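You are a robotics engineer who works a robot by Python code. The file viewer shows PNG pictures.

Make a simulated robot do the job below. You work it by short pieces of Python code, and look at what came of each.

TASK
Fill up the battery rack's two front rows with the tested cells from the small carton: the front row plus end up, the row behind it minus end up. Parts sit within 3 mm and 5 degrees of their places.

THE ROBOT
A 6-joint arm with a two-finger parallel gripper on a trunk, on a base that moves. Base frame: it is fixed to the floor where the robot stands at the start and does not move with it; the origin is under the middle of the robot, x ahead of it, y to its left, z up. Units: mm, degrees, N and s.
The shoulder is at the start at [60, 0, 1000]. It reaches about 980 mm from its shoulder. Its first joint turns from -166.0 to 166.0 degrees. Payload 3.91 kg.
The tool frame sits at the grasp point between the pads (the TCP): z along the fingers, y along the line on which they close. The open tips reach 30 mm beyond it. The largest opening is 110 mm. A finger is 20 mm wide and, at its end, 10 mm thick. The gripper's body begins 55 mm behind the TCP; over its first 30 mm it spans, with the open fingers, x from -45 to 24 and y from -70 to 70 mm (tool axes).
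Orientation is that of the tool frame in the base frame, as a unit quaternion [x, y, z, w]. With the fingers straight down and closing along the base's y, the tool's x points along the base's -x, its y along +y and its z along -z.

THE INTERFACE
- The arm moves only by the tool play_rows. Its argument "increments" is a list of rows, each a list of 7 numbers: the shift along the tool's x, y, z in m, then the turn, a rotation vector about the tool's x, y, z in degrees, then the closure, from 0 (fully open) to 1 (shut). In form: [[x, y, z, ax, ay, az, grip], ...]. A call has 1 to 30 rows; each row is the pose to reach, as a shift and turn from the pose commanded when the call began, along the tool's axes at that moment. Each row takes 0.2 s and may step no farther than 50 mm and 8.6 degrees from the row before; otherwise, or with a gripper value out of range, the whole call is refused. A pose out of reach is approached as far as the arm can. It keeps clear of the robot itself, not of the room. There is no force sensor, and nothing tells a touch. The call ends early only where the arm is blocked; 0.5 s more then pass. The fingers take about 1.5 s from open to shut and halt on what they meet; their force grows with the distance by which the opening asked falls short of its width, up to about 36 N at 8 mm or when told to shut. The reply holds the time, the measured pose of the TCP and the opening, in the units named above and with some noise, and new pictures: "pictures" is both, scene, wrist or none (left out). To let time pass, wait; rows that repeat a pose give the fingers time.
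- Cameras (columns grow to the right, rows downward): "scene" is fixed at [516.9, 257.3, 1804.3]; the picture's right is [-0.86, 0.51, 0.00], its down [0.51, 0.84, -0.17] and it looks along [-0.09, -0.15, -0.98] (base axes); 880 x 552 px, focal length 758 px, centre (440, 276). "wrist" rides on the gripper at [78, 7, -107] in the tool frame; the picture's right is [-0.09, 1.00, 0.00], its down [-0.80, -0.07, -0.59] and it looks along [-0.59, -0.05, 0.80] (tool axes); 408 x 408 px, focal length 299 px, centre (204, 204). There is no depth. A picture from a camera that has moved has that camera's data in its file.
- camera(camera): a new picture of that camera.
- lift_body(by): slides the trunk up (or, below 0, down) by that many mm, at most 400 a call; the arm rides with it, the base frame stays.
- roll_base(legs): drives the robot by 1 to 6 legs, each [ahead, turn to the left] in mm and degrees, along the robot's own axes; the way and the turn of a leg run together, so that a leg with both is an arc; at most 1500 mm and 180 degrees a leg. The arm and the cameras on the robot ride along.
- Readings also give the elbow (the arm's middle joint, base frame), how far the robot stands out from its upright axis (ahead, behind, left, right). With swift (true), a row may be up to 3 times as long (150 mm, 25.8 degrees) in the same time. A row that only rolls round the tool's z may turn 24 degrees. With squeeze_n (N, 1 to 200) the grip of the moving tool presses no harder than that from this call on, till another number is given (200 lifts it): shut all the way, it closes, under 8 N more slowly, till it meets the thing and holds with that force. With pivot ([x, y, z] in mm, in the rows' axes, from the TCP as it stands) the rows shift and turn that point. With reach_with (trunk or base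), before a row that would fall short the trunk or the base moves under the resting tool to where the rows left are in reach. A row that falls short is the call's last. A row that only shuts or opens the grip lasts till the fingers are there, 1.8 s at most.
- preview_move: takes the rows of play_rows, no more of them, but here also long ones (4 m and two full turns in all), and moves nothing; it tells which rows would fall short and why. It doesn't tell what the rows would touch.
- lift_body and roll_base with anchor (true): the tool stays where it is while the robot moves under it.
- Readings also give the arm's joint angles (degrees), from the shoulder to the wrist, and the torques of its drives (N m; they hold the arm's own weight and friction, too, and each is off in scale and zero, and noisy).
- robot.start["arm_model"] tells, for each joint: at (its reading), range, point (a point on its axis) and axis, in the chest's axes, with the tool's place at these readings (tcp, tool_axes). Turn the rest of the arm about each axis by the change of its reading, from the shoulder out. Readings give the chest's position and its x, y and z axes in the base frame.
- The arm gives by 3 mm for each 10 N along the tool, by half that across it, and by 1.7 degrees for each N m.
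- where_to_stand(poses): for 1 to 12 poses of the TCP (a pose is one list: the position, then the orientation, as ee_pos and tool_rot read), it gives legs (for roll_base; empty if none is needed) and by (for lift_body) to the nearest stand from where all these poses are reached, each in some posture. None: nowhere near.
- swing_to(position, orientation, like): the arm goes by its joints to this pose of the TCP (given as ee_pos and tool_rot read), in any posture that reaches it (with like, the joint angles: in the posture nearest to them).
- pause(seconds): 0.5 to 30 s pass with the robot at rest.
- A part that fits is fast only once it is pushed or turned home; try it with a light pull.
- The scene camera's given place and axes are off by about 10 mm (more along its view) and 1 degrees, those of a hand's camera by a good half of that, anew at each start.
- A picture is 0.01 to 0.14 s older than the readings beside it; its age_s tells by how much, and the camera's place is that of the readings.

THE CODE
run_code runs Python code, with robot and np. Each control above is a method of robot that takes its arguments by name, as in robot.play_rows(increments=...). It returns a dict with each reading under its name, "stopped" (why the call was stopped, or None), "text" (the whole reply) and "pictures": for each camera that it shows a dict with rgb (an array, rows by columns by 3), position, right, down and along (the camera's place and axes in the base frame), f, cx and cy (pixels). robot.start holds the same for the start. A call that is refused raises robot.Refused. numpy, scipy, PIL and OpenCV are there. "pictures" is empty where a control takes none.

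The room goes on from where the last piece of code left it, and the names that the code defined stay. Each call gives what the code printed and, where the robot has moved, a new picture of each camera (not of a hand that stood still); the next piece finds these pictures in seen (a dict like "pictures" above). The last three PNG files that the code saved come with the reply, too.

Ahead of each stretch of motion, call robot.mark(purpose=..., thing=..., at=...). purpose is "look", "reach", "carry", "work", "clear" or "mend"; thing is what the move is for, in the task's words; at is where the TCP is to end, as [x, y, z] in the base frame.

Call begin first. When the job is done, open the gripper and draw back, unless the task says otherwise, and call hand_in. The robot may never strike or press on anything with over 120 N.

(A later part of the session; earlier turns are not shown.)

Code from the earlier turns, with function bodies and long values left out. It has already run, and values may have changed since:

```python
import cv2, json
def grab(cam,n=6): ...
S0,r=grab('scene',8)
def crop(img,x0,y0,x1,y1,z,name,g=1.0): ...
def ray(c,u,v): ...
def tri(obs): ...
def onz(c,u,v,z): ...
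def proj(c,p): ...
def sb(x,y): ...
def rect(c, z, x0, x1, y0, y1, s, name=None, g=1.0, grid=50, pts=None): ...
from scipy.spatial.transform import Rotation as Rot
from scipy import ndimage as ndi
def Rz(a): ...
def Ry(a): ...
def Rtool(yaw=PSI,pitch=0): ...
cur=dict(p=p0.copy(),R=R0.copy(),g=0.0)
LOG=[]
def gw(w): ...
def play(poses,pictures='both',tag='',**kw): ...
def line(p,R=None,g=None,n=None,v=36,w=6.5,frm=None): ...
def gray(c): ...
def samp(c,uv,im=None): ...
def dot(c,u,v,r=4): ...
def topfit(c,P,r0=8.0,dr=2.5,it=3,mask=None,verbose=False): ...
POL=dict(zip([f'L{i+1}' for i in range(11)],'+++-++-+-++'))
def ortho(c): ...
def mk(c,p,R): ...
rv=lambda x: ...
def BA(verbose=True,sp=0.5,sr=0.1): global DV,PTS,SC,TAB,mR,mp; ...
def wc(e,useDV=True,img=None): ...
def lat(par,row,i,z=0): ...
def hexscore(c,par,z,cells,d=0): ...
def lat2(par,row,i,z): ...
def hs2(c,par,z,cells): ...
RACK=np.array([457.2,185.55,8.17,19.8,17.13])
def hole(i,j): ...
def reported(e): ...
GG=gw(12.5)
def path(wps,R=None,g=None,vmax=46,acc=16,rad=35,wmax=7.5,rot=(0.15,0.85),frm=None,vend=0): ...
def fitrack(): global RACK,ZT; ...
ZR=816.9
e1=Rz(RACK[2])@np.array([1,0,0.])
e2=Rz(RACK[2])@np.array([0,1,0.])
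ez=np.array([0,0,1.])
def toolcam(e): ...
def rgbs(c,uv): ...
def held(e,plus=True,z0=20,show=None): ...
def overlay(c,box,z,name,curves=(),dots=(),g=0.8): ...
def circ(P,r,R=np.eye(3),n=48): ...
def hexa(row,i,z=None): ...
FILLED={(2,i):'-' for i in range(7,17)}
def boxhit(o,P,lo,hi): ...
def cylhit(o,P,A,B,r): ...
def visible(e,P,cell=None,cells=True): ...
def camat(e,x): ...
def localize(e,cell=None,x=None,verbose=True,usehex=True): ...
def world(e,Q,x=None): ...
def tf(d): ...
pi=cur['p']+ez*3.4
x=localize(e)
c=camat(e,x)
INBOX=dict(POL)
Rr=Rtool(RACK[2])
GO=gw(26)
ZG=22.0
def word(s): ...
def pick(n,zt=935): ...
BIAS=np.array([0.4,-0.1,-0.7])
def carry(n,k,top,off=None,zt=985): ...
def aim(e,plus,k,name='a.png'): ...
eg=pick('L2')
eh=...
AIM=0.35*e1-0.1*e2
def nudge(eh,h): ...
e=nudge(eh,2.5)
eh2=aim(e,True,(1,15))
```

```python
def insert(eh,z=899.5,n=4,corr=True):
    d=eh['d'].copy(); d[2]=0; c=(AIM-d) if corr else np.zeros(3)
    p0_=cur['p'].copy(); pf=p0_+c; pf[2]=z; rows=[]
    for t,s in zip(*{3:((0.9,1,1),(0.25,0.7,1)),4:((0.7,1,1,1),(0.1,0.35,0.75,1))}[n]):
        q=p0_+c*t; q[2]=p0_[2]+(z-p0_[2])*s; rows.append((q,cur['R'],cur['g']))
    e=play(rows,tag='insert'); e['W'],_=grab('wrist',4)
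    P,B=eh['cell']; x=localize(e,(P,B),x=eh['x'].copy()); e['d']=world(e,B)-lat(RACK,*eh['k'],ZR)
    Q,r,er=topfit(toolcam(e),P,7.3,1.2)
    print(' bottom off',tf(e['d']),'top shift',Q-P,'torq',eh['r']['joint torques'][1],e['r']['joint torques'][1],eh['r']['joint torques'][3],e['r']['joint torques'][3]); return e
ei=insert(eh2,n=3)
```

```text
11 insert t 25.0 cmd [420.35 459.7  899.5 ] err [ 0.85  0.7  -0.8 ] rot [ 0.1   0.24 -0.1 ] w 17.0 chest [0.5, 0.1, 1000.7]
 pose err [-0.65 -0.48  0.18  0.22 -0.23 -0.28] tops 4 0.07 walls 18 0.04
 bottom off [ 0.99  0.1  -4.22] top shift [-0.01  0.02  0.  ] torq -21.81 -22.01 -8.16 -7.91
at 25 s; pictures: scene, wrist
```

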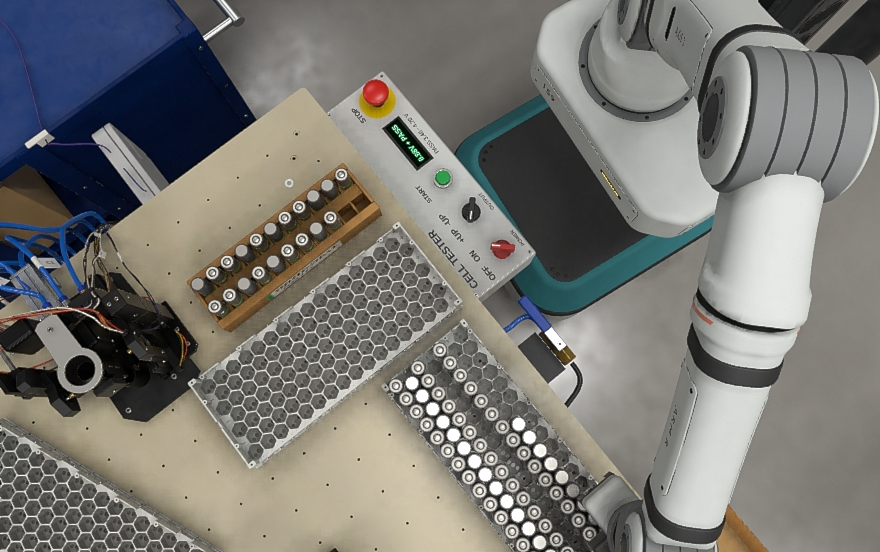

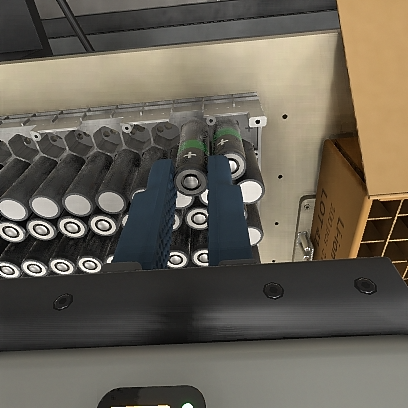

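```python
def release(k,s,name='b.png'):
    robot.mark(purpose='clear',thing='cell set in the battery rack',at=list(map(float,cur['p'])))
    e=play([(cur['p'],cur['R'],GO)],tag='open'); e['W'],_=grab('wrist',4)
    FILLED[k]=s; x=localize(e); c=camat(e,x); P=lat(RACK,*k,ZT)
    Q,r,er=topfit(c,P,7.5 if s=='+' else 7.2,2.0); print(' seated',tf(Q-P),round(r,2),round(er,2))
    overlay(c,(125,90,265,225),5,name,[(proj(c,circ(P,7.6)),'cyan')])
    e['ok']=np.linalg.norm(Q-P)<1.6 and er<0.3 and 6.9<r<7.9; return e
er_=release((1,15),'+')
if er_['ok']:
    BIAS=np.array([-0.4,-0.4,-0.5])
    eg=pick('L3')
    if 16<eg['r']['gripper_width']<18.5: eh=carry('L3',(1,14),eg['top'])
```

```text
12 open t 25.8 cmd [420.35 459.7  899.5 ] err [ 0.85  0.9  -0.8 ] rot [-0.11 -0.12 -0.1 ] w 26.3 chest [0.5, 0.1, 1000.8]
 pose err [-0.33 -0.27 -0.05  0.13 -0.23 -0.24] tops 6 0.11 walls 18 0.03
 seated [-0.03  0.11  0.  ] 7.47 0.1
13 gripL3 t 30.2 cmd [523.5  -24.27 886.78] err [-0.2  -0.13  0.42] rot [-0.14  0.33 -0.1 ] w 17.1 chest [0.6, 0.0, 1000.7]
 in hand [ 0.22 -0.37 22.  ] 7.48 0.05
14 hover(1, 14) t 34.3 cmd [422.48 439.92 911.4 ] err [-0.48 -0.12 -1.2 ] rot [-0.14  0.33 -0.1 ] w 17.1 chest [0.5, 0.2, 1000.8]
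 held top [ 0.2  -0.33 22.  ] r 7.44 (by size [-1.73 -0.69 25.03] ) bottom [-0.47  0.44 87.  ] res 0.1
 pose err [-1.15 -0.43 -0.04  0.01 -0.01 -0.28] tops 10 0.09 walls 20 0.07
 bottom off [-0.65  0.23  7.46] top off [-1.33 -0.55 72.46]
at 34 s; pictures: scene, wrist, b.png, a.png
```

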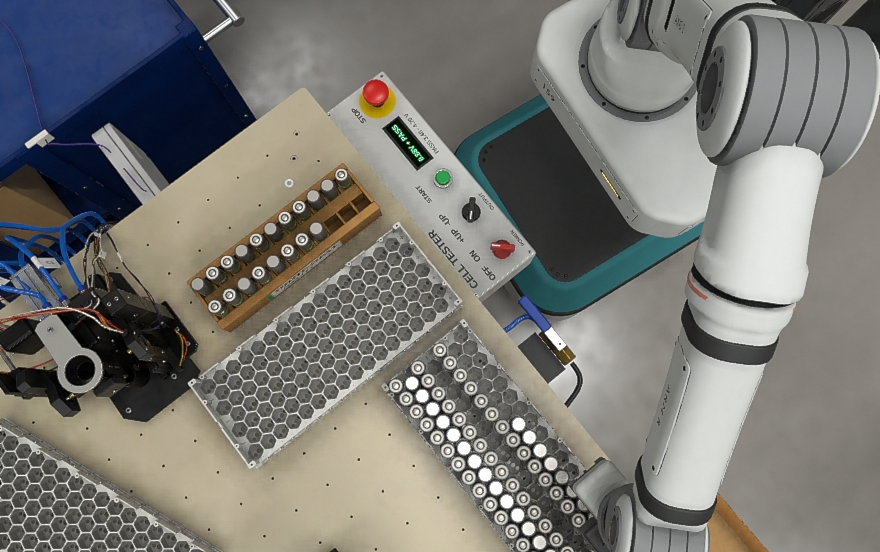

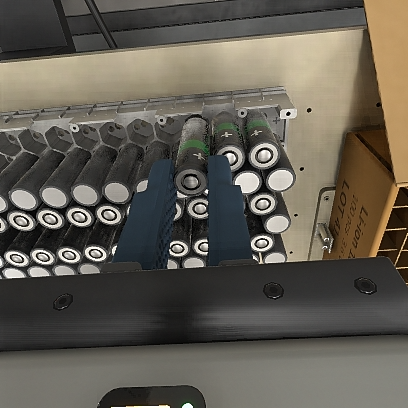

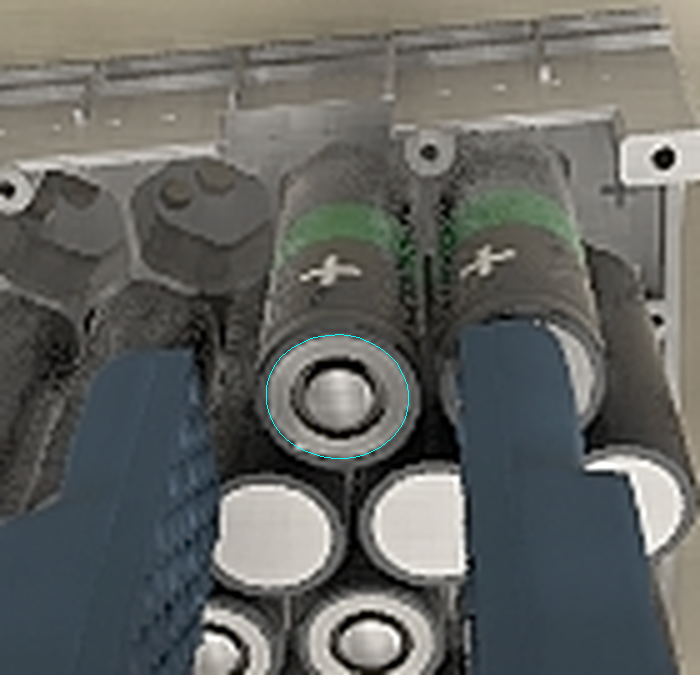

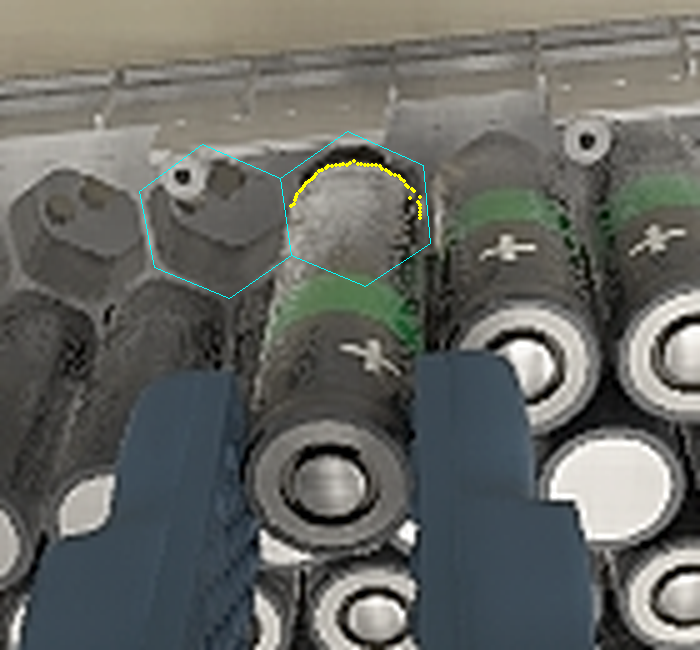

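```python
c=camat(eh,eh['x']); P=[410.5,420,820]; uvs=proj(SC,P)
crop(S0['rgb'],580,467,602,489,20,'c.png')
Pp,er=tri([(c,*dot(c,125+182/5,85+178/5,2)),(SC,*dot(SC,370+884/4,305+691/4,2))]); print('post',Pp,er,tf(Pp-lat(RACK,1,13,ZR)))
AIM=0.2*e1-0.1*e2
def finish(eh,s):
    ei=insert(eh)
    if ei['d'][2]<-3.2 and abs(ei['r']['joint torques'][1]-eh['r']['joint torques'][1])<3: 
        return release(eh['k'],s)['ok']
    print('NOT IN'); return False
ok=finish(eh,'+'); print(ok)
```

```text
post [413.8  416.76 827.95] [0.6 0.6] [-11.74  -1.88  11.05]
15 insert t 35.4 cmd [423.36 439.71 899.5 ] err [ 0.14 -0.21 -0.6 ] rot [-0.02  0.23 -0.1 ] w 17.1 chest [0.5, 0.2, 1000.8]
 pose err [-0.21 -0.51  0.13  0.12 -0.15 -0.28] tops 6 0.11 walls 18 0.05
 bottom off [ 1.36 -0.18 -4.27] top shift [-0.04 -0.01  0.  ] torq -22.12 -21.51 -7.49 -7.93
16 open t 36.4 cmd [423.36 439.71 899.5 ] err [-0.06 -0.01 -0.7 ] rot [-0.22 -0.13 -0.1 ] w 26.5 chest [0.5, 0.0, 1000.7]
 pose err [-0.25 -0.48 -0.12 -0.03 -0.33 -0.17] tops 7 0.12 walls 18 0.07
 seated [-0.15  0.04  0.  ] 7.47 0.12
True
at 36 s; pictures: scene, wrist, c.png, b.png
```

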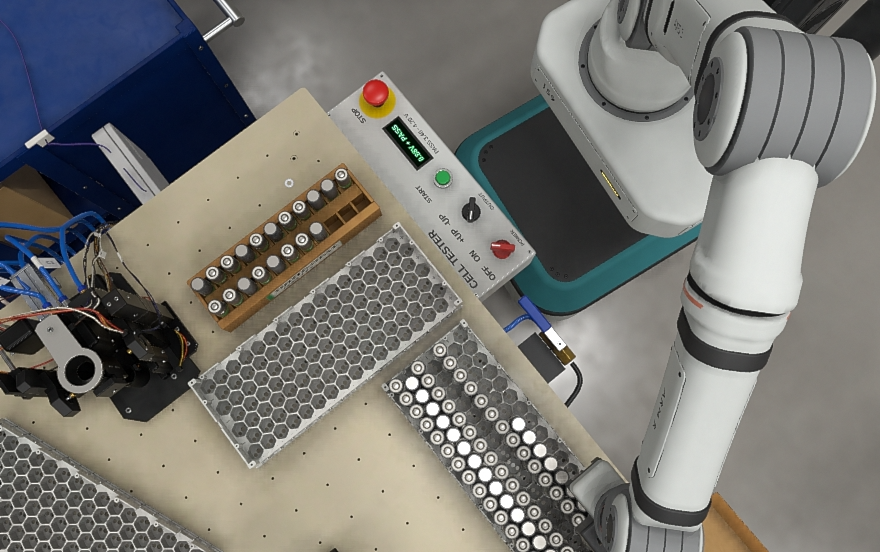

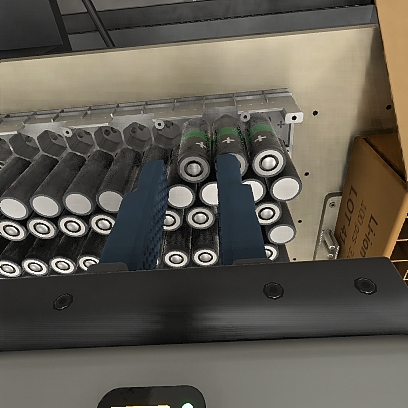

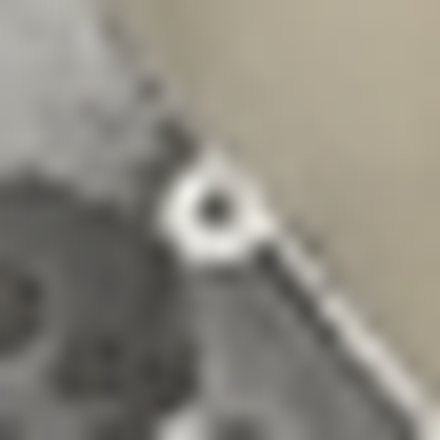

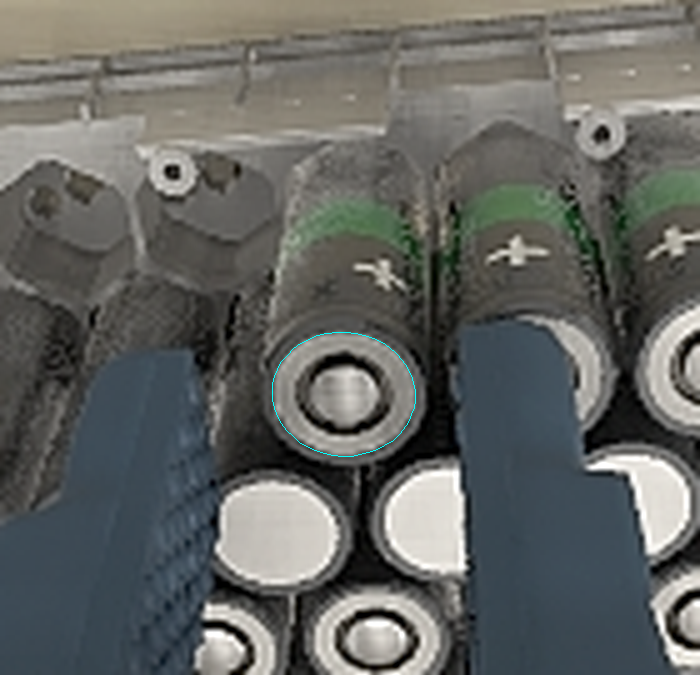

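```python
e=LOG[-1]; c=camat(e,e['x'])
Pp,r,er=topfit(c,[413.8,416.8,828],2.8,1.2); print(tf(Pp-lat(RACK,1,13,0)),r,er)
for u,v in ((400,103),(516,246),(636,391),(760,540),(884,691),(995,827)):
    P=onz(SC,*dot(SC,370+u/4,305+v/4,2),828); q=tf(P-lat(RACK,1,1,0)); print(q,q[1]/19.81+1)
C=lat(RACK,1,13,0)
rect(c,828,C[0]-25,C[0]+20,C[1]-30,C[1]+25,14,'a.png',grid=0,pts=circ(C,9.1))
AIM=-0.25*e1-0.1*e2
```

```text
[-11.15  -1.42 828.  ] 2.888545970508169 0.05343369223951444
[-11.77   4.66 828.  ] 1.2350682153644899
[-12.81  61.54 828.  ] 4.106352021876243
[-12.67 118.81 828.  ] 6.997298023731262
[-12.55 179.09 828.  ] 10.040187497516502
[-12.14 235.3  828.  ] 12.878059218177157
[-12.1  288.25 828.  ] 15.550526774057593
at 36 s; pictures: a.png
```

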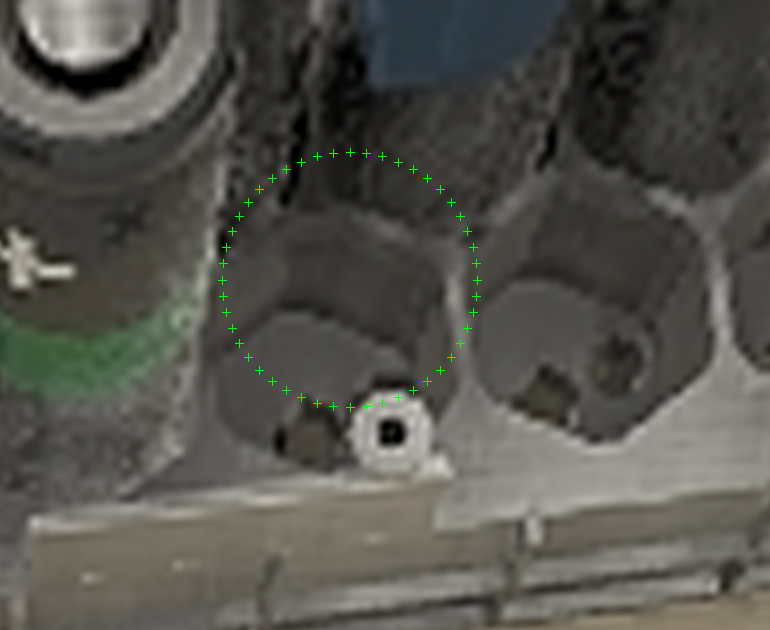

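```python
POSTS={(1,i) for i in (1,4,7,10,13)}
BIAS=np.array([-0.8,-0.5,-0.3])
def aimfor(k): return (0.35*e1 if k in POSTS else -0.25*e1)-0.1*e2
def carry(n,k,top,off=None,zt=985):
    tgt=lat(RACK,*k,ZR); B=np.array([top[0]-0.6,0.3,ZG+65])
    hv=tgt+ez*(18 if k in POSTS else 6.5)-Rr@B-BIAS+aimfor(k)
    if off is None: off=-e1*2-e2*2
    robot.mark(purpose='carry',thing=f'{word(POL[n])} cell to the {"front" if k[0]==1 else "second"} row of the battery rack',at=[*map(float,hv[:2]),899.5])
    p=cur['p']; a=hv+off; a[2]=ZR+87+(32 if k in POSTS else 26)
    rows=path([[p[0],p[1],zt],[a[0],a[1],zt],a,hv],Rr,rad=[30,30,8])
    e=play(rows,tag=f'hover{k}')
    return aim(e,POL[n]=='+',k)
def insert(eh,z=899.5,corr=True):
    k=eh['k']; d=eh['d'].copy(); d[2]=0; c=(aimfor(k)-d) if corr else np.zeros(3)
    p0_=cur['p'].copy(); rows=[]; D=p0_[2]-z
    prof=((0.7,1,1,1),(0.1,0.35,0.75,1)) if D<16 else ((0.8,1,1,1,1),(0.05,0.22,0.55,0.85,1))
    for t,s in zip(*prof):
        q=p0_+c*t; q[2]=p0_[2]-D*s; rows.append((q,cur['R'],cur['g']))
    e=play(rows,tag='insert'); e['W'],_=grab('wrist',4)
    P,B=eh['cell']; x=localize(e,(P,B),x=eh['x'].copy()); e['d']=world(e,B)-lat(RACK,*k,ZR); e['cell']=eh['cell']; e['k']=k
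    Q,r,er=topfit(toolcam(e),P,7.3,1.2); e['shift']=Q-P
    print(' bottom off',tf(e['d']),'top shift',Q-P,'torq',eh['r']['joint torques'][1],e['r']['joint torques'][1],eh['r']['joint torques'][3],e['r']['joint torques'][3]); return e
def finish(eh,s):
    ei=insert(eh)
    if ei['d'][2]<-3.2 and abs(ei['r']['joint torques'][1]-eh['r']['joint torques'][1])<3 and np.linalg.norm(ei['shift'])<0.6: 
        return release(eh['k'],s)['ok']
    print('NOT IN'); return False
def fetch(n,k,**kw):
    eg=pick(n); assert 16<eg['r']['gripper_width']<18.5
    return carry(n,k,eg['top'],**kw)
eh=fetch('R1',(1,13))
```

```text
17 gripR1 t 41.0 cmd [483.57 -65.88 886.78] err [-1.27  1.28 -0.88] rot [ 0.01 -0.11  0.02] w 17.2 chest [0.5, 0.0, 1000.7]
 in hand [-0.18 -0.37 22.  ] 7.55 0.06
18 hover(1, 13) t 45.2 cmd [425.6 420.3 922.2] err [ 0.8  1.3 -0.5] rot [ 0.   0.  -0.1] w 17.2 chest [0.6, 0.3, 1000.8]
 held top [-0.2 -0.3 22. ] r 7.52 (by size [-1.27 -0.5  23.68] ) bottom [-0.46 -0.53 87.  ] res 0.09
 pose err [ 0.73 -1.1   0.2   0.15 -0.17 -0.16] tops 15 0.12 walls 30 0.09
 bottom off [ 1.76 -1.55 18.51] top off [ 1.28 -1.46 83.5 ]
at 45 s; pictures: scene, wrist, a.png
```

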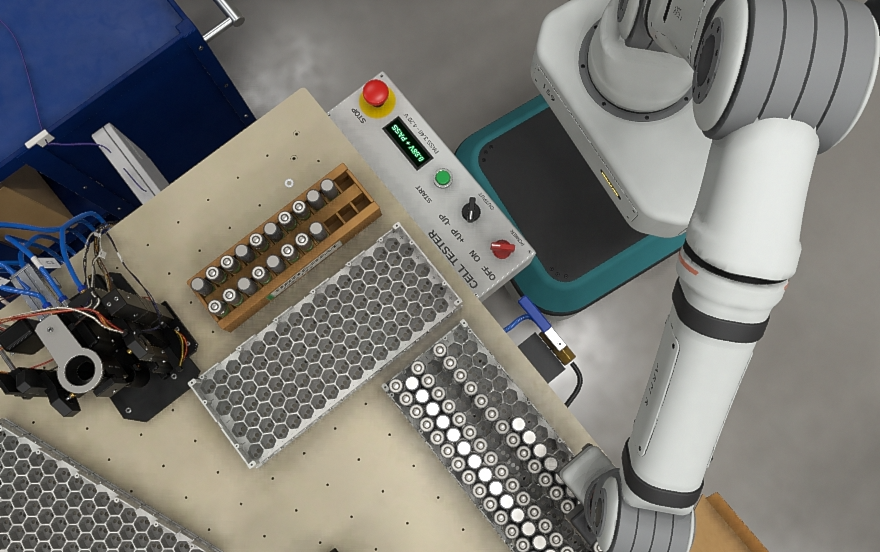

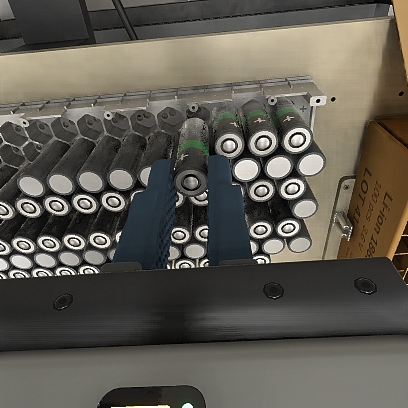

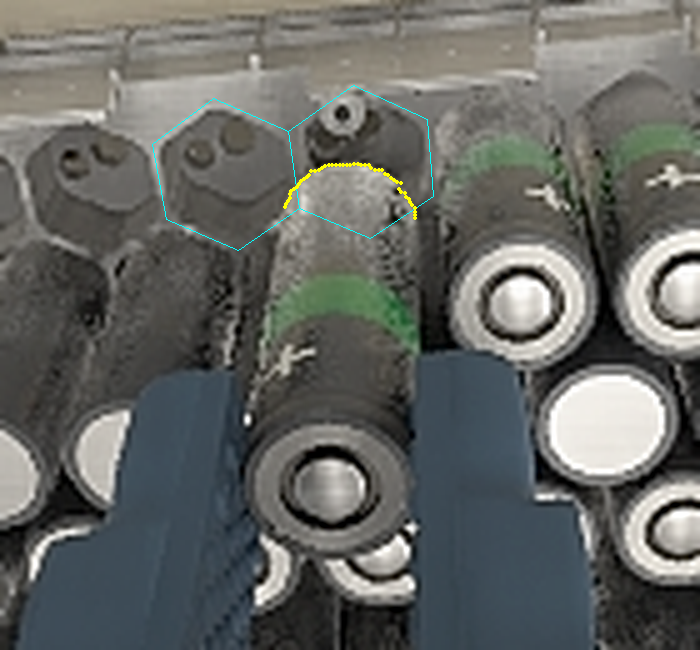

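```python
MEAN=np.array([-0.1,-0.3,0]); BIAS=MEAN.copy()
def aimfor(k): return (0.8*e1 if k in POSTS else 0.45*e1)-0.05*e2
def corr(eh):
    d=eh['d']-0.45*(eh['x'][:3]-MEAN); c=aimfor(eh['k'])-d; c[2]=0; return c
c_=corr(eh); p=cur['p'].copy()
rows=[(p+c_*t-ez*13*s,cur['R'],cur['g']) for t,s in zip((.8,1,1,1),(.06,.3,.75,1))]
e=play(rows,tag='pastpost'); eh2=aim(e,True,(1,13)); print(eh['r']['joint torques'],e['r']['joint torques'])
```

```text
19 pastpost t 46.4 cmd [424.82 421.29 909.2 ] err [ 0.38 -0.09 -1.3 ] rot [0.   0.   0.02] w 17.2 chest [0.5, 0.1, 1000.7]
 held top [-0.17 -0.34 22.  ] r 7.5 (by size [-1.47 -0.57 24.03] ) bottom [-0.41 -0.51 87.  ] res 0.13
 pose err [ 0.01 -0.38  0.2   0.12 -0.17 -0.14] tops 13 0.11 walls 28 0.06
 bottom off [0.44 0.34 5.5 ] top off [-0.   0.4 70.5]
[0.01, -21.55, -0.55, -7.92, -0.06, 0.13, 0.05] [0.15, -20.44, -0.69, -8.11, 0.0, 0.07, 0.0]
at 46 s; pictures: scene, wrist, a.png
```

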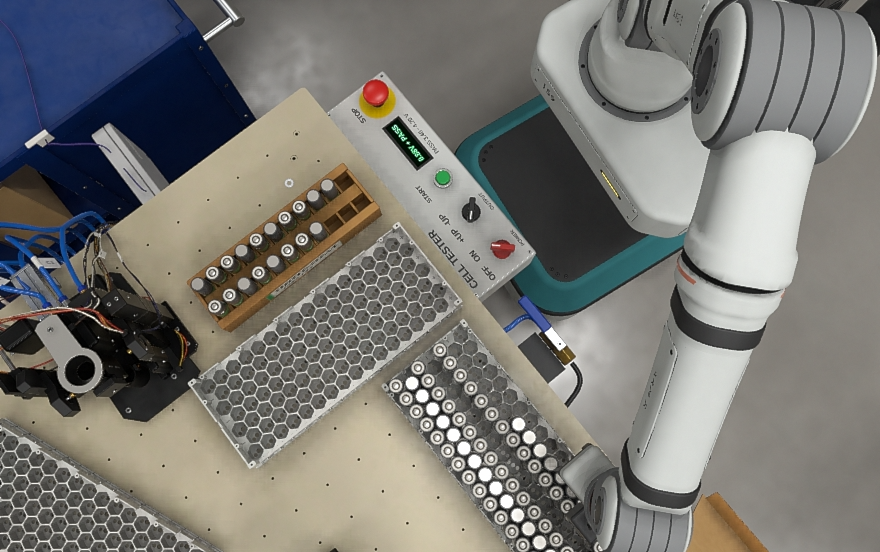

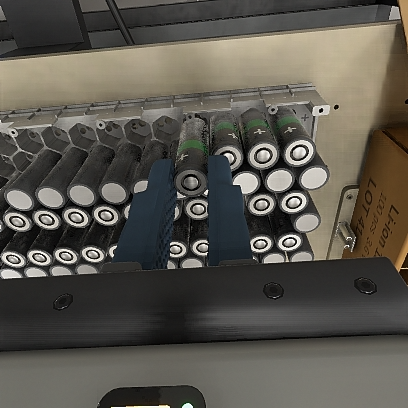

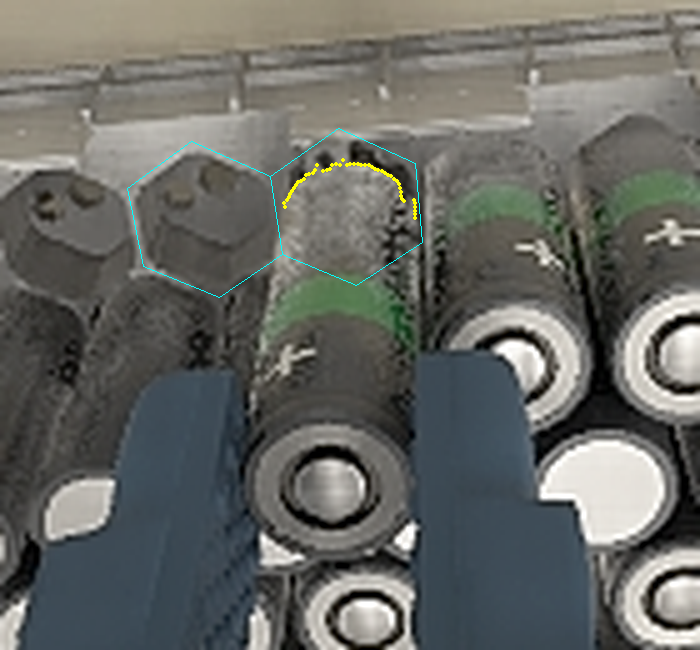

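```python
def corr(eh):
    d=eh['d']-0.65*(eh['x'][:3]-MEAN); c=aimfor(eh['k'])-d; c[2]=0; return c
def insert(eh,z=899.5):
    k=eh['k']; c=corr(eh)
    p0_=cur['p'].copy(); rows=[]; D=p0_[2]-z
    prof=((0.75,1,1,1),(0.1,0.35,0.75,1)) if D<16 else ((0.8,1,1,1,1),(0.05,0.2,0.52,0.85,1))
    for t,s in zip(*prof):
        q=p0_+c*t; q[2]=p0_[2]-D*s; rows.append((q,cur['R'],cur['g']))
    e=play(rows,tag='insert'); e['W'],_=grab('wrist',4)
    P,B=eh['cell']; x=localize(e,(P,B),x=np.r_[MEAN,eh['x'][3:]]); e['d']=world(e,B)-lat(RACK,*k,ZR); e['cell']=eh['cell']; e['k']=k
    Q,r,er=topfit(toolcam(e),P,7.3,1.2); e['shift']=Q-P
    print(' corr',tf(c),'bottom off',tf(e['d']),'top shift',Q-P,'torq',eh['r']['joint torques'][1],e['r']['joint torques'][1],eh['r']['joint torques'][3],e['r']['joint torques'][3]); return e
def carry(n,k,top,off=None,zt=985):
    tgt=lat(RACK,*k,ZR); B=np.array([top[0]-0.5,0.0,ZG+65])
    hv=tgt+ez*(18 if k in POSTS else 6.5)-Rr@B-MEAN-0.2*e1
    if off is None: off=-e1*2-e2*2
    robot.mark(purpose='carry',thing=f'{word(POL[n])} cell to the {"front" if k[0]==1 else "second"} row of the battery rack',at=[*map(float,hv[:2]),899.5])
    p=cur['p']; a=hv+off; a[2]=ZR+87+(34 if k in POSTS else 28)
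    rows=path([[p[0],p[1],zt],[a[0],a[1],zt],a,hv],Rr,rad=[30,30,8])
    e=play(rows,tag=f'hover{k}')
    return aim(e,POL[n]=='+',k)
aimfor=lambda k:(0.7*e1 if k in POSTS else 0.45*e1)-0.05*e2
if finish(eh2,'+'): eh=fetch('L5',(1,12))
```

```text
20 insert t 47.5 cmd [425.2  420.89 899.5 ] err [-0.7  -0.29 -0.9 ] rot [ 0.01 -0.11 -0.1 ] w 17.2 chest [0.6, 0.2, 1000.7]
 pose err [ 0.12 -0.55  0.43  0.2  -0.08 -0.11] tops 9 0.14 walls 26 0.08
 corr [ 0.32 -0.45  0.  ] bottom off [ 0.73 -0.16 -3.97] top shift [-0.01  0.01  0.  ] torq -20.44 -21.72 -8.11 -7.13
21 open t 48.5 cmd [425.2  420.89 899.5 ] err [-0.7  -0.29 -0.8 ] rot [ 0.01 -0.11 -0.1 ] w 26.2 chest [0.5, 0.1, 1000.7]
 pose err [-0.03 -0.51 -0.02  0.22 -0.21 -0.14] tops 10 0.13 walls 26 0.06
 seated [-0.06  0.01  0.  ] 7.5 0.1
22 gripL5 t 52.9 cmd [568.01 -18.39 886.78] err [-0.01 -0.01  0.82] rot [ 0.22  0.13 -0.21] w 17.1 chest [0.6, 0.1, 1000.7]
 in hand [ 0.49 -0.44 22.  ] 7.52 0.06
23 hover(1, 12) t 56.9 cmd [427.82 400.91 910.4 ] err [-0.02 -0.91  0.6 ] rot [0.11 0.01 0.02] w 17.1 chest [0.4, 0.0, 1000.8]
 held top [ 0.52 -0.42 22.  ] r 7.47 (by size [-1.12 -0.72 24.59] ) bottom [ 0.21  0.3  87.  ] res 0.09
 pose err [-0.93 -2.45  0.25  0.2  -0.09 -0.13] tops 17 0.13 walls 37 0.07
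 bottom off [-1.36 -1.43  6.76] top off [-1.8  -2.36 71.75]
at 57 s; pictures: scene, wrist, b.png, a.png
```

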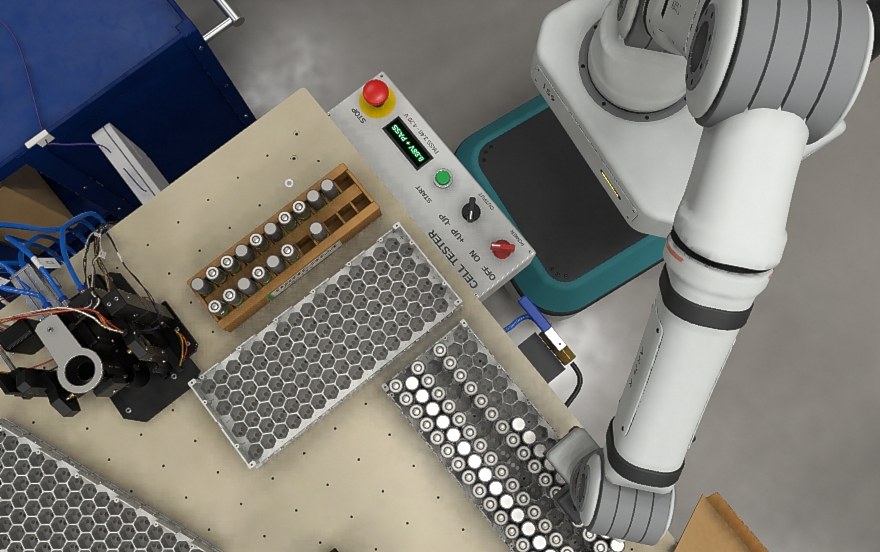

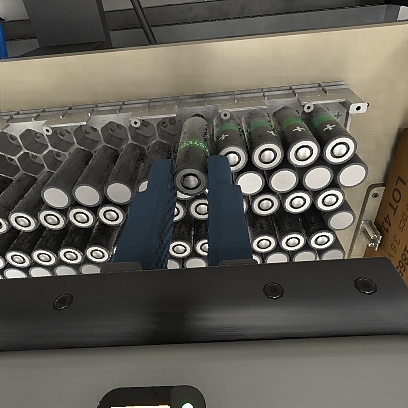

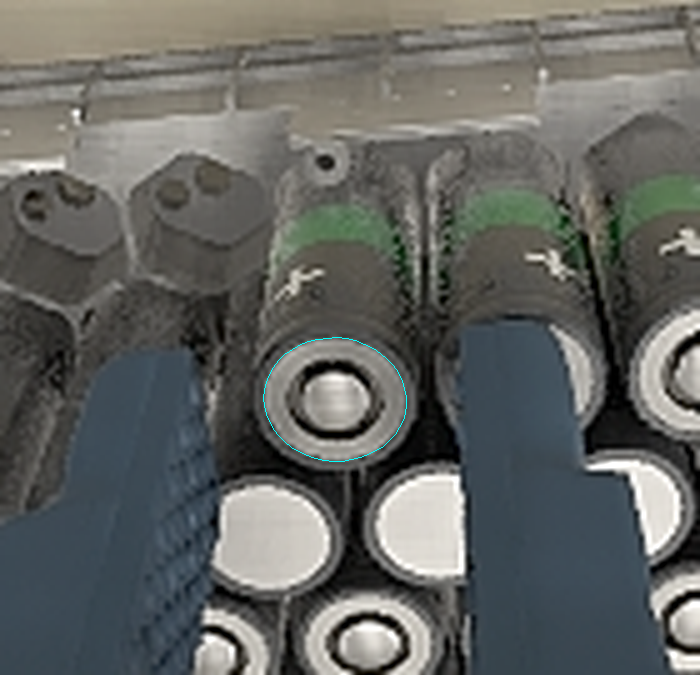

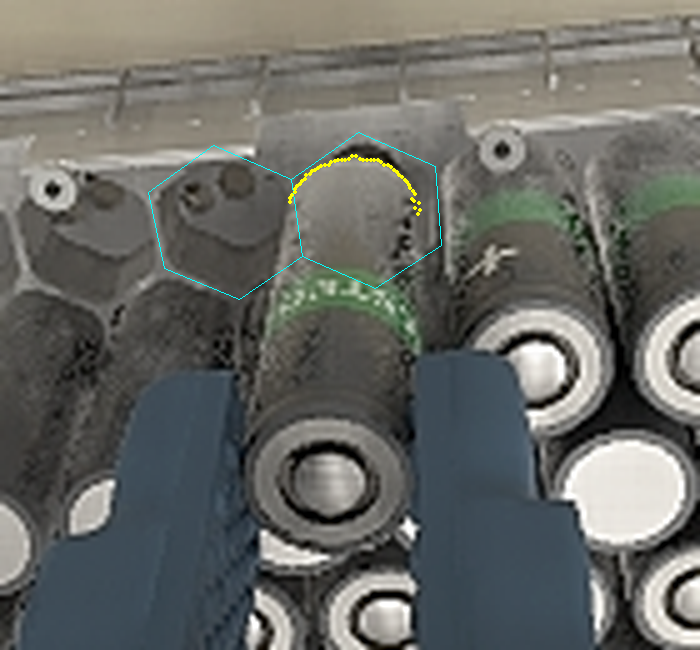

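```python
print([ (p['age_s'],p['position']) for p in eh['W']['all']])
old=eh['W']; A=[p['rgb'].astype(float).mean(2) for p in old['all']]
print([np.round(cv2.phaseCorrelate(A[0][60:150,0:140],a[60:150,0:140])[0],2) for a in A])
eh=aim(eh,True,(1,12)); print([ (p['age_s'],p['position']) for p in eh['W']['all']]); print(reported(eh))
for e in LOG:
    if 'x' in e: print(e['tag'],e['x'][:3],np.array(e['r']['ee_pos'])-e['p'],reported(e)[0],e['r']['robot x, y, heading'],e['r']['chest axes'][2])
```

```text
[(0.08, array([ 348.3,  395.2, 1017.2])), (0.08, array([ 348.3,  395.2, 1017.2])), (0.08, array([ 348.3,  395.2, 1017.2])), (0.08, array([ 348.3,  395.2, 1017.2])), (0.08, array([ 348.3,  395.2, 1017.2]))]
[array([0., 0.]), array([-0., -0.]), array([-0.  , -0.01]), array([0.01, 0.  ]), array([-0., -0.])]
 held top [ 0.51 -0.42 22.  ] r 7.47 (by size [-1.13 -0.72 24.6 ] ) bottom [ 0.21  0.3  87.  ] res 0.09
 pose err [-0.93 -2.44  0.25  0.2  -0.1  -0.13] tops 17 0.13 walls 37 0.07
 bottom off [-1.36 -1.43  6.75] top off [-1.8  -2.35 71.75]
[(0.08, array([ 348.3,  395.2, 1017.2])), (0.08, array([ 348.3,  395.2, 1017.2])), (0.08, array([ 348.3,  395.2, 1017.2])), (0.08, array([ 348.3,  395.2, 1017.2])), (0.08, array([ 348.3,  395.2, 1017.2]))]
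(array([-1.27, -1.88, -0.2 ]), array([0.15, 0.01, 0.  ]))
carry1 [-0.51 -0.25 -1.65] [-0.2  0.9 -1.9] [-0.69  0.6  -2.28] [-0.5, 2.2, -0.2] [0.0, 0.0001, 1.0]
hover16 [ 0.43 -0.12 -0.7 ] [-0.95  0.04 -1.4 ] [1.71 0.43 0.16] [-0.5, 2.2, -0.2] [0.0001, 0.0002, 1.0]
ins16 [ 0.5  -0.15  1.01] [0.91 0.72 1.7 ] [0.3  0.32 1.4 ] [-0.5, 2.2, -0.2] [0.0, 0.0, 1.0]
ins16b [ 0.5  -0.17  2.73] [0.91 0.72 3.4 ] [0.26 0.35 3.14] [-0.5, 2.2, -0.2] [-0.0003, -0.0003, 1.0]
open16 [-0.11 -0.1  -0.04] [1.01 0.82 0.1 ] [ 1.75  0.43 -0.27] [-0.5, 2.2, -0.2] [0.0001, 0.0, 1.0]
hover(1, 15) [-1.2  -0.8  -0.47] [-1.01 -0.22 -0.5 ] [-0.55 -1.54 -0.7 ] [-0.5, 2.2, -0.2] [0.0001, 0.0002, 1.0]
nudge [-0.87 -0.61  0.37] [-1.03  0.    1.53] [0.06 0.27 0.35] [-0.5, 2.2, -0.2] [0.0001, 0.0001, 1.0]
insert [-0.65 -0.48  0.18] [ 0.85  0.7  -0.8 ] [ 0.76 -0.86 -0.14] [-0.5, 2.2, -0.2] [0.0001, 0.0001, 1.0]
open [-0.33 -0.27 -0.05] [ 0.85  0.9  -0.8 ] [0.07 0.57 0.56] [-0.5, 2.2, -0.2] [0.0, 0.0001, 1.0]
hover(1, 14) [-1.15 -0.43 -0.04] [-0.48 -0.12 -1.2 ] [ 0.   -0.29 -0.14] [-0.5, 2.2, -0.2] [0.0001, 0.0002, 1.0]
insert [-0.21 -0.51  0.13] [ 0.14 -0.21 -0.6 ] [-0.09  0.15 -1.13] [-0.5, 2.2, -0.2] [0.0001, 0.0002, 1.0]
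open [-0.25 -0.48 -0.12] [-0.06 -0.01 -0.7 ] [ 0.75 -0.47 -0.36] [-0.5, 2.2, -0.2] [0.0001, 0.0001, 1.0]
hover(1, 13) [ 0.73 -1.1   0.2 ] [ 0.8  1.3 -0.5] [ 1.64 -1.04  1.04] [-0.5, 2.2, -0.2] [0.0002, 0.0003, 1.0]
pastpost [ 0.01 -0.38  0.2 ] [ 0.38 -0.09 -1.3 ] [ 0.1  -0.94 -0.12] [-0.5, 2.2, -0.2] [0.0001, 0.0001, 1.0]
insert [ 0.12 -0.55  0.43] [-0.7  -0.29 -0.9 ] [-0.67 -0.31  0.62] [-0.5, 2.2, -0.2] [0.0003, 0.0002, 1.0]
open [-0.03 -0.51 -0.02] [-0.7  -0.29 -0.8 ] [-0.65 -0.28  0.61] [-0.5, 2.2, -0.2] [0.0001, 0.0001, 1.0]
hover(1, 12) [-0.93 -2.44  0.25] [-0.02 -0.91  0.6 ] [-1.27 -1.88 -0.2 ] [-0.5, 2.2, -0.2] [0.0, 0.0, 1.0]
at 57 s; pictures: a.png
```

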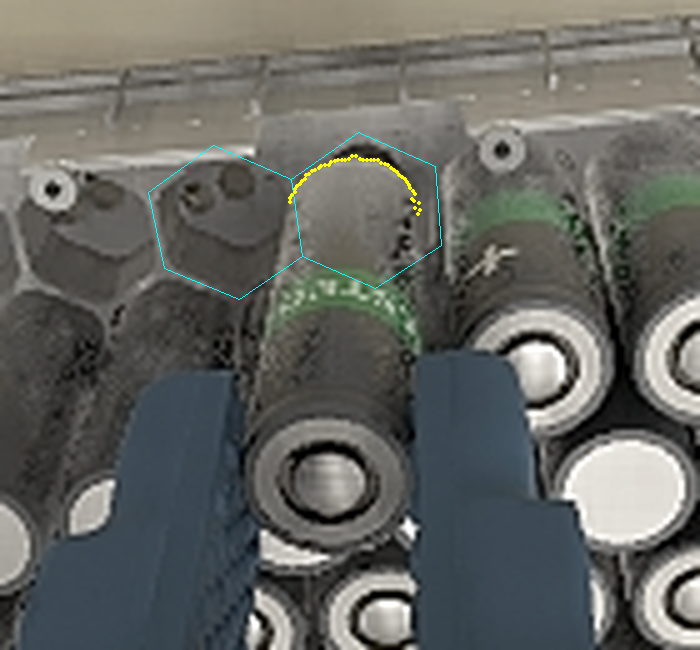

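```python
MEAN=np.array([-0.1,-0.45,0])
def carry(n,k,top,off=None,zt=985):
    tgt=lat(RACK,*k,ZR); B=np.array([top[0]-0.5,0.1,ZG+65])
    hv=tgt+ez*(18 if k in POSTS else 6.5)-Rr@B-MEAN
    if off is None: off=-e1*2-e2*2
    robot.mark(purpose='carry',thing=f'{word(POL[n])} cell to the {"front" if k[0]==1 else "second"} row of the battery rack',at=[*map(float,hv[:2]),899.5])
    p=cur['p']; a=hv+off; a[2]=ZR+87+(38 if k in POSTS else 32)
    rows=path([[p[0],p[1],zt],[a[0],a[1],zt],a,hv],Rr,rad=[30,30,8],dec=0.4)
    e=play(rows,tag=f'hover{k}')
    return aim(e,POL[n]=='+',k)
def path(wps,R=None,g=None,vmax=46,acc=16,rad=35,wmax=7.5,rot=(0.15,0.85),frm=None,vend=0,dec=0.7):
    a=frm or (cur['p'],cur['R'],cur['g']); Pn=[np.array(a[0],float)]+[np.array(w,float) for w in wps]
    R=a[1] if R is None else R; g=a[2] if g is None else g
    rads=rad if np.iterable(rad) else [rad]*len(Pn)
    pts=[Pn[0]]
    for k in range(1,len(Pn)-1):
        d0=Pn[k]-Pn[k-1]; d1=Pn[k+1]-Pn[k]; l0,l1=np.linalg.norm(d0),np.linalg.norm(d1)
        v0=abs(d0[2])/l0>0.7; v1=abs(d1[2])/l1>0.7
        r0=min(rads[k-1]*(1 if v0 else 2.0),l0*(0.9 if k==1 else .5)); r1=min(rads[k-1]*(1 if v1 else 2.0),l1*(0.9 if k==len(Pn)-2 else .6 if v1 else .5))
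        A=Pn[k]-d0/l0*r0; B=Pn[k]+d1/l1*r1
        for t in np.linspace(0,1,15): pts.append((1-t)**2*A+2*t*(1-t)*Pn[k]+t*t*B)
    pts.append(Pn[-1]); pts=np.array(pts)
    s=np.r_[0,np.cumsum(np.linalg.norm(np.diff(pts,axis=0),axis=1))]; L=s[-1]
    S=np.linspace(0,L,400); Q=np.stack([np.interp(S,s,pts[:,k]) for k in range(3)],1); ds=S[1]
    rvv=Rot.from_matrix(a[1].T@R).as_rotvec(); ang=np.degrees(np.linalg.norm(rvv))
    t=np.clip((S/L-rot[0])/(rot[1]-rot[0]),0,1); F=0.5*t+0.5*t*t*(3-2*t)
    Tn=np.gradient(Q,ds,axis=0); kap=np.linalg.norm(np.gradient(ndi.gaussian_filter1d(Tn,6,axis=0),ds,axis=0),axis=1)
    v=np.minimum(vmax,np.sqrt(1.5*acc/np.maximum(kap,1e-6))); v=np.minimum(v,wmax/np.maximum(np.gradient(F,ds)*ang,1e-6))
    v[0]=0.01; v[-1]=max(vend,0.01)
    for i in range(1,400): v[i]=min(v[i],np.sqrt(v[i-1]**2+2*acc*ds))
    for i in range(398,-1,-1): v[i]=min(v[i],np.sqrt(v[i+1]**2+2*acc*dec*ds))
    T=np.r_[0,np.cumsum(2*ds/(v[1:]+v[:-1]))]; n=int(np.ceil(T[-1])); out=[]
    for tt in np.linspace(0,T[-1],n+1)[1:]:
        si=np.interp(tt,T,S); out.append((np.array([np.interp(si,S,Q[:,k]) for k in range(3)]),a[1]@Rot.from_rotvec(rvv*np.interp(si,S,F)).as_matrix(),g))
    return out
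if finish(eh,'+'): eh=fetch('R4',(1,11))
```

```text
24 insert t 58.0 cmd [428.87 401.23 899.5 ] err [-0.37 -0.13  0.1 ] rot [0.11 0.01 0.02] w 17.0 chest [0.6, 0.2, 1000.8]
 pose err [-0.41 -1.09  0.43  0.24 -0.06 -0.11] tops 12 0.13 walls 34 0.07
 corr [1.09 0.17 0.  ] bottom off [ 0.4   0.08 -3.97] top shift [0.01 0.02 0.  ] torq -19.71 -20.97 -7.79 -7.22
25 open t 58.8 cmd [428.87 401.23 899.5 ] err [-0.37 -0.23  0.2 ] rot [0.11 0.01 0.02] w 26.0 chest [0.5, 0.0, 1000.7]
 pose err [-0.32 -1.03 -0.    0.24 -0.04 -0.1 ] tops 13 0.14 walls 34 0.06
 seated [-0.13 -0.    0.  ] 7.46 0.1
26 gripR4 t 63.2 cmd [550.53 -56.83 886.78] err [ 1.57 -0.77  0.52] rot [0.23 0.02 0.02] w 17.0 chest [0.6, 0.1, 1000.8]
 in hand [ 2.58 -0.33 22.  ] 7.46 0.05
27 hover(1, 11) t 67.3 cmd [432.86 381.66 910.4 ] err [-0.16 -1.36 -1.2 ] rot [0.11 0.01 0.02] w 17.0 chest [0.6, 0.1, 1000.7]
 held top [ 2.55 -0.29 22.  ] r 7.42 (by size [ 0.47 -0.69 25.36] ) bottom [ 1.98  0.4  87.  ] res 0.05
 pose err [-0.43 -1.02 -0.02  0.23 -0.13 -0.08] tops 19 0.13 walls 46 0.06
 bottom off [-0.07  0.09  6.48] top off [-0.82 -0.83 71.47]
at 67 s; pictures: scene, wrist, b.png, a.png
```

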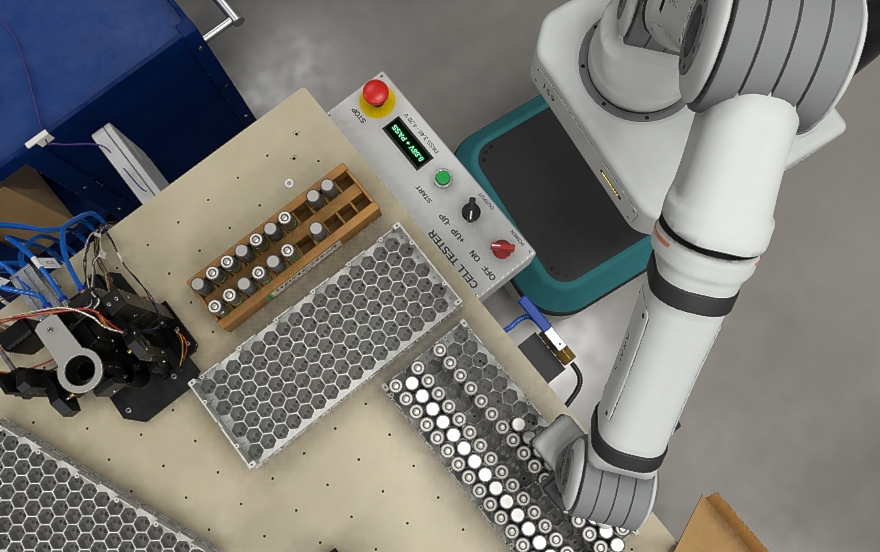

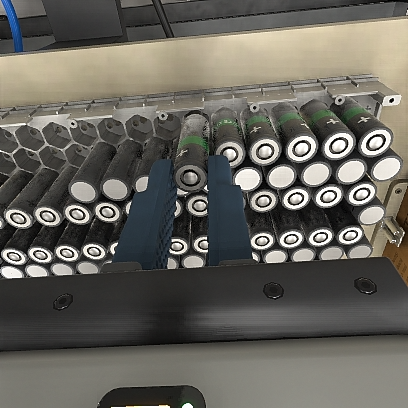

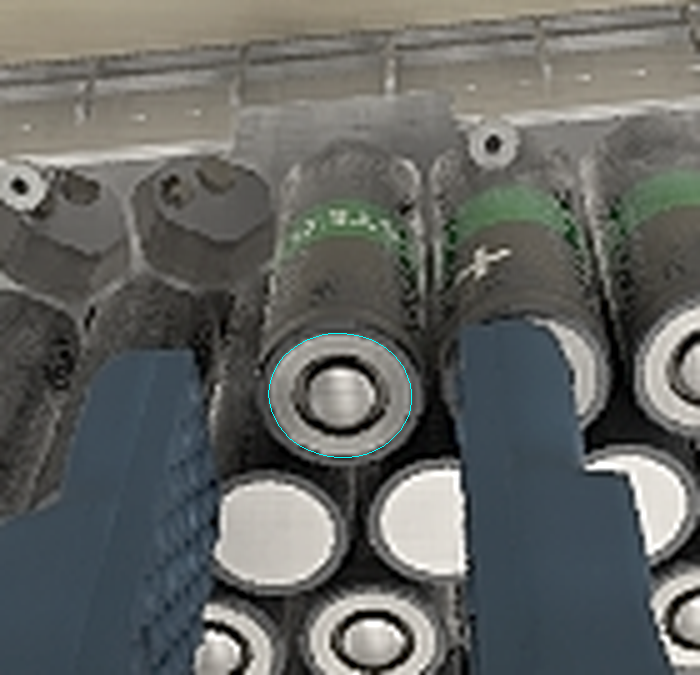

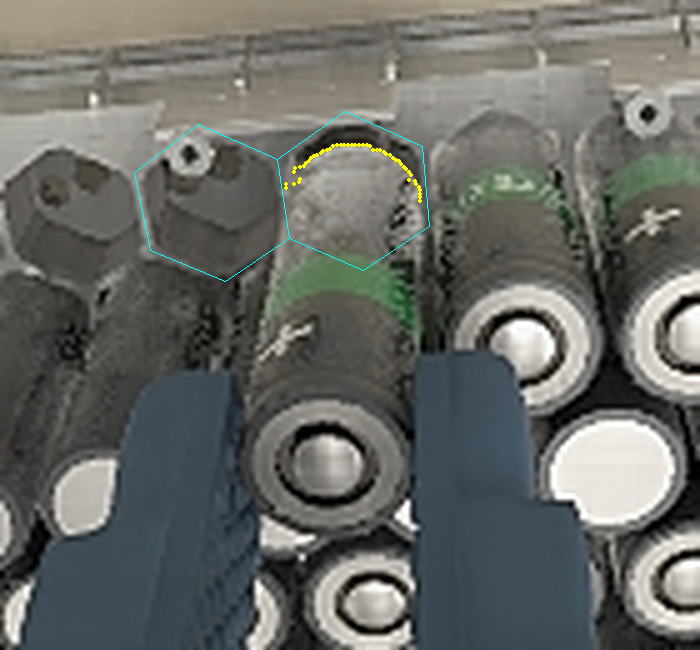

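```python
MEAN=np.array([-0.35,-0.95,0])
def pick(n,zt=935):
    P=PTS[n]; pg=P+ez*ZG
    robot.mark(purpose='reach',thing=f'{word(POL[n])} cell in the small carton',at=list(map(float,pg)))
    p=cur['p']; rows=path([[p[0],p[1],zt],[P[0],P[1],zt],pg],Rr,GO,rad=[22,26],dec=0.42)
    e=play(rows+[(pg,Rr,GO),(pg,Rr,GG)],tag='grip'+n)
    e['W'],_=grab('wrist',3); del INBOX[n]
    ct=toolcam(e); Q,r,er=topfit(ct,[0,0,ZG],7.45 if POL[n]=='+' else 7.15,2.5); print(' in hand',Q,round(r,2),round(er,2))
    e['top']=Q; return e
def finish(eh,s):
    global MEAN
    ei=insert(eh)
    if ei['d'][2]<-3.2 and abs(ei['r']['joint torques'][1]-eh['r']['joint torques'][1])<3 and np.linalg.norm(ei['shift'])<0.6: 
        e=release(eh['k'],s); MEAN=0.4*MEAN+0.6*np.r_[e['x'][:2],0]; return e['ok']
    print('NOT IN'); return False
def sane(eh):
    P,B=eh['cell']; return abs(P[0]-B[0]-0.5)<0.9 and abs(B[1])<1.3 and np.linalg.norm(eh['d'][:2])<2.5 and len(eh['ob'])>=6
if finish(eh,'+'):
    eh=fetch('L6',(1,10))
    if sane(eh) and finish(eh,'+'): eh=fetch('R5',(1,9))
```

```text
28 insert t 68.4 cmd [433.34 381.55 899.5 ] err [ 0.56  0.25 -0.1 ] rot [0.11 0.01 0.02] w 17.0 chest [0.5, 0.1, 1000.7]
 pose err [ 0.21 -1.07  0.13  0.34  0.09 -0.07] tops 13 0.14 walls 42 0.04
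 corr [ 0.46 -0.18  0.  ] bottom off [ 0.72 -0.01 -4.26] top shift [-0.06  0.02  0.  ] torq -20.33 -20.48 -7.11 -6.83
29 open t 69.2 cmd [433.34 381.55 899.5 ] err [0.56 0.35 0.  ] rot [0.11 0.01 0.02] w 26.2 chest [0.5, 0.0, 1000.8]
 pose err [ 0.06 -0.99  0.04  0.28  0.02 -0.04] tops 14 0.14 walls 42 0.05
 seated [-0.12  0.02  0.  ] 7.5 0.09
30 gripL6 t 73.7 cmd [590.44 -15.35 886.78] err [-0.94 -0.45  0.22] rot [0.22 0.13 0.02] w 17.1 chest [0.5, 0.0, 1000.8]
 in hand [ 0.08 -0.41 22.  ] 7.5 0.05
31 hover(1, 10) t 77.7 cmd [433.15 362.22 921.9 ] err [-0.65 -1.02 -0.5 ] rot [0.11 0.12 0.02] w 17.1 chest [0.5, 0.0, 1000.7]
 held top [ 0.11 -0.39 22.  ] r 7.45 (by size [-1.7  -0.73 24.85] ) bottom [-0.44  0.39 87.  ] res 0.13
 pose err [-0.16 -1.7   0.09  0.26  0.06 -0.06] tops 22 0.12 walls 57 0.06
 bottom off [-0.17 -0.01 18.09] top off [-0.71 -1.1  83.08]
32 insert t 78.9 cmd [433.98 361.83 899.5 ] err [ 1.02 -1.83  2.9 ] rot [0.23 0.02 0.02] w 17.1 chest [-0.1, -0.3, 1001.0]
 pose err [ 0.83 -1.2   4.19  0.34  0.03 -0.05] tops 12 0.14 walls 53 0.05
 corr [ 0.77 -0.5   0.  ] bottom off [ 1.7  -0.05 -0.21] top shift [-0.09  0.05  0.  ] torq -18.77 -13.9 -7.18 -4.1
NOT IN
at 79 s; pictures: scene, wrist, b.png, a.png
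```

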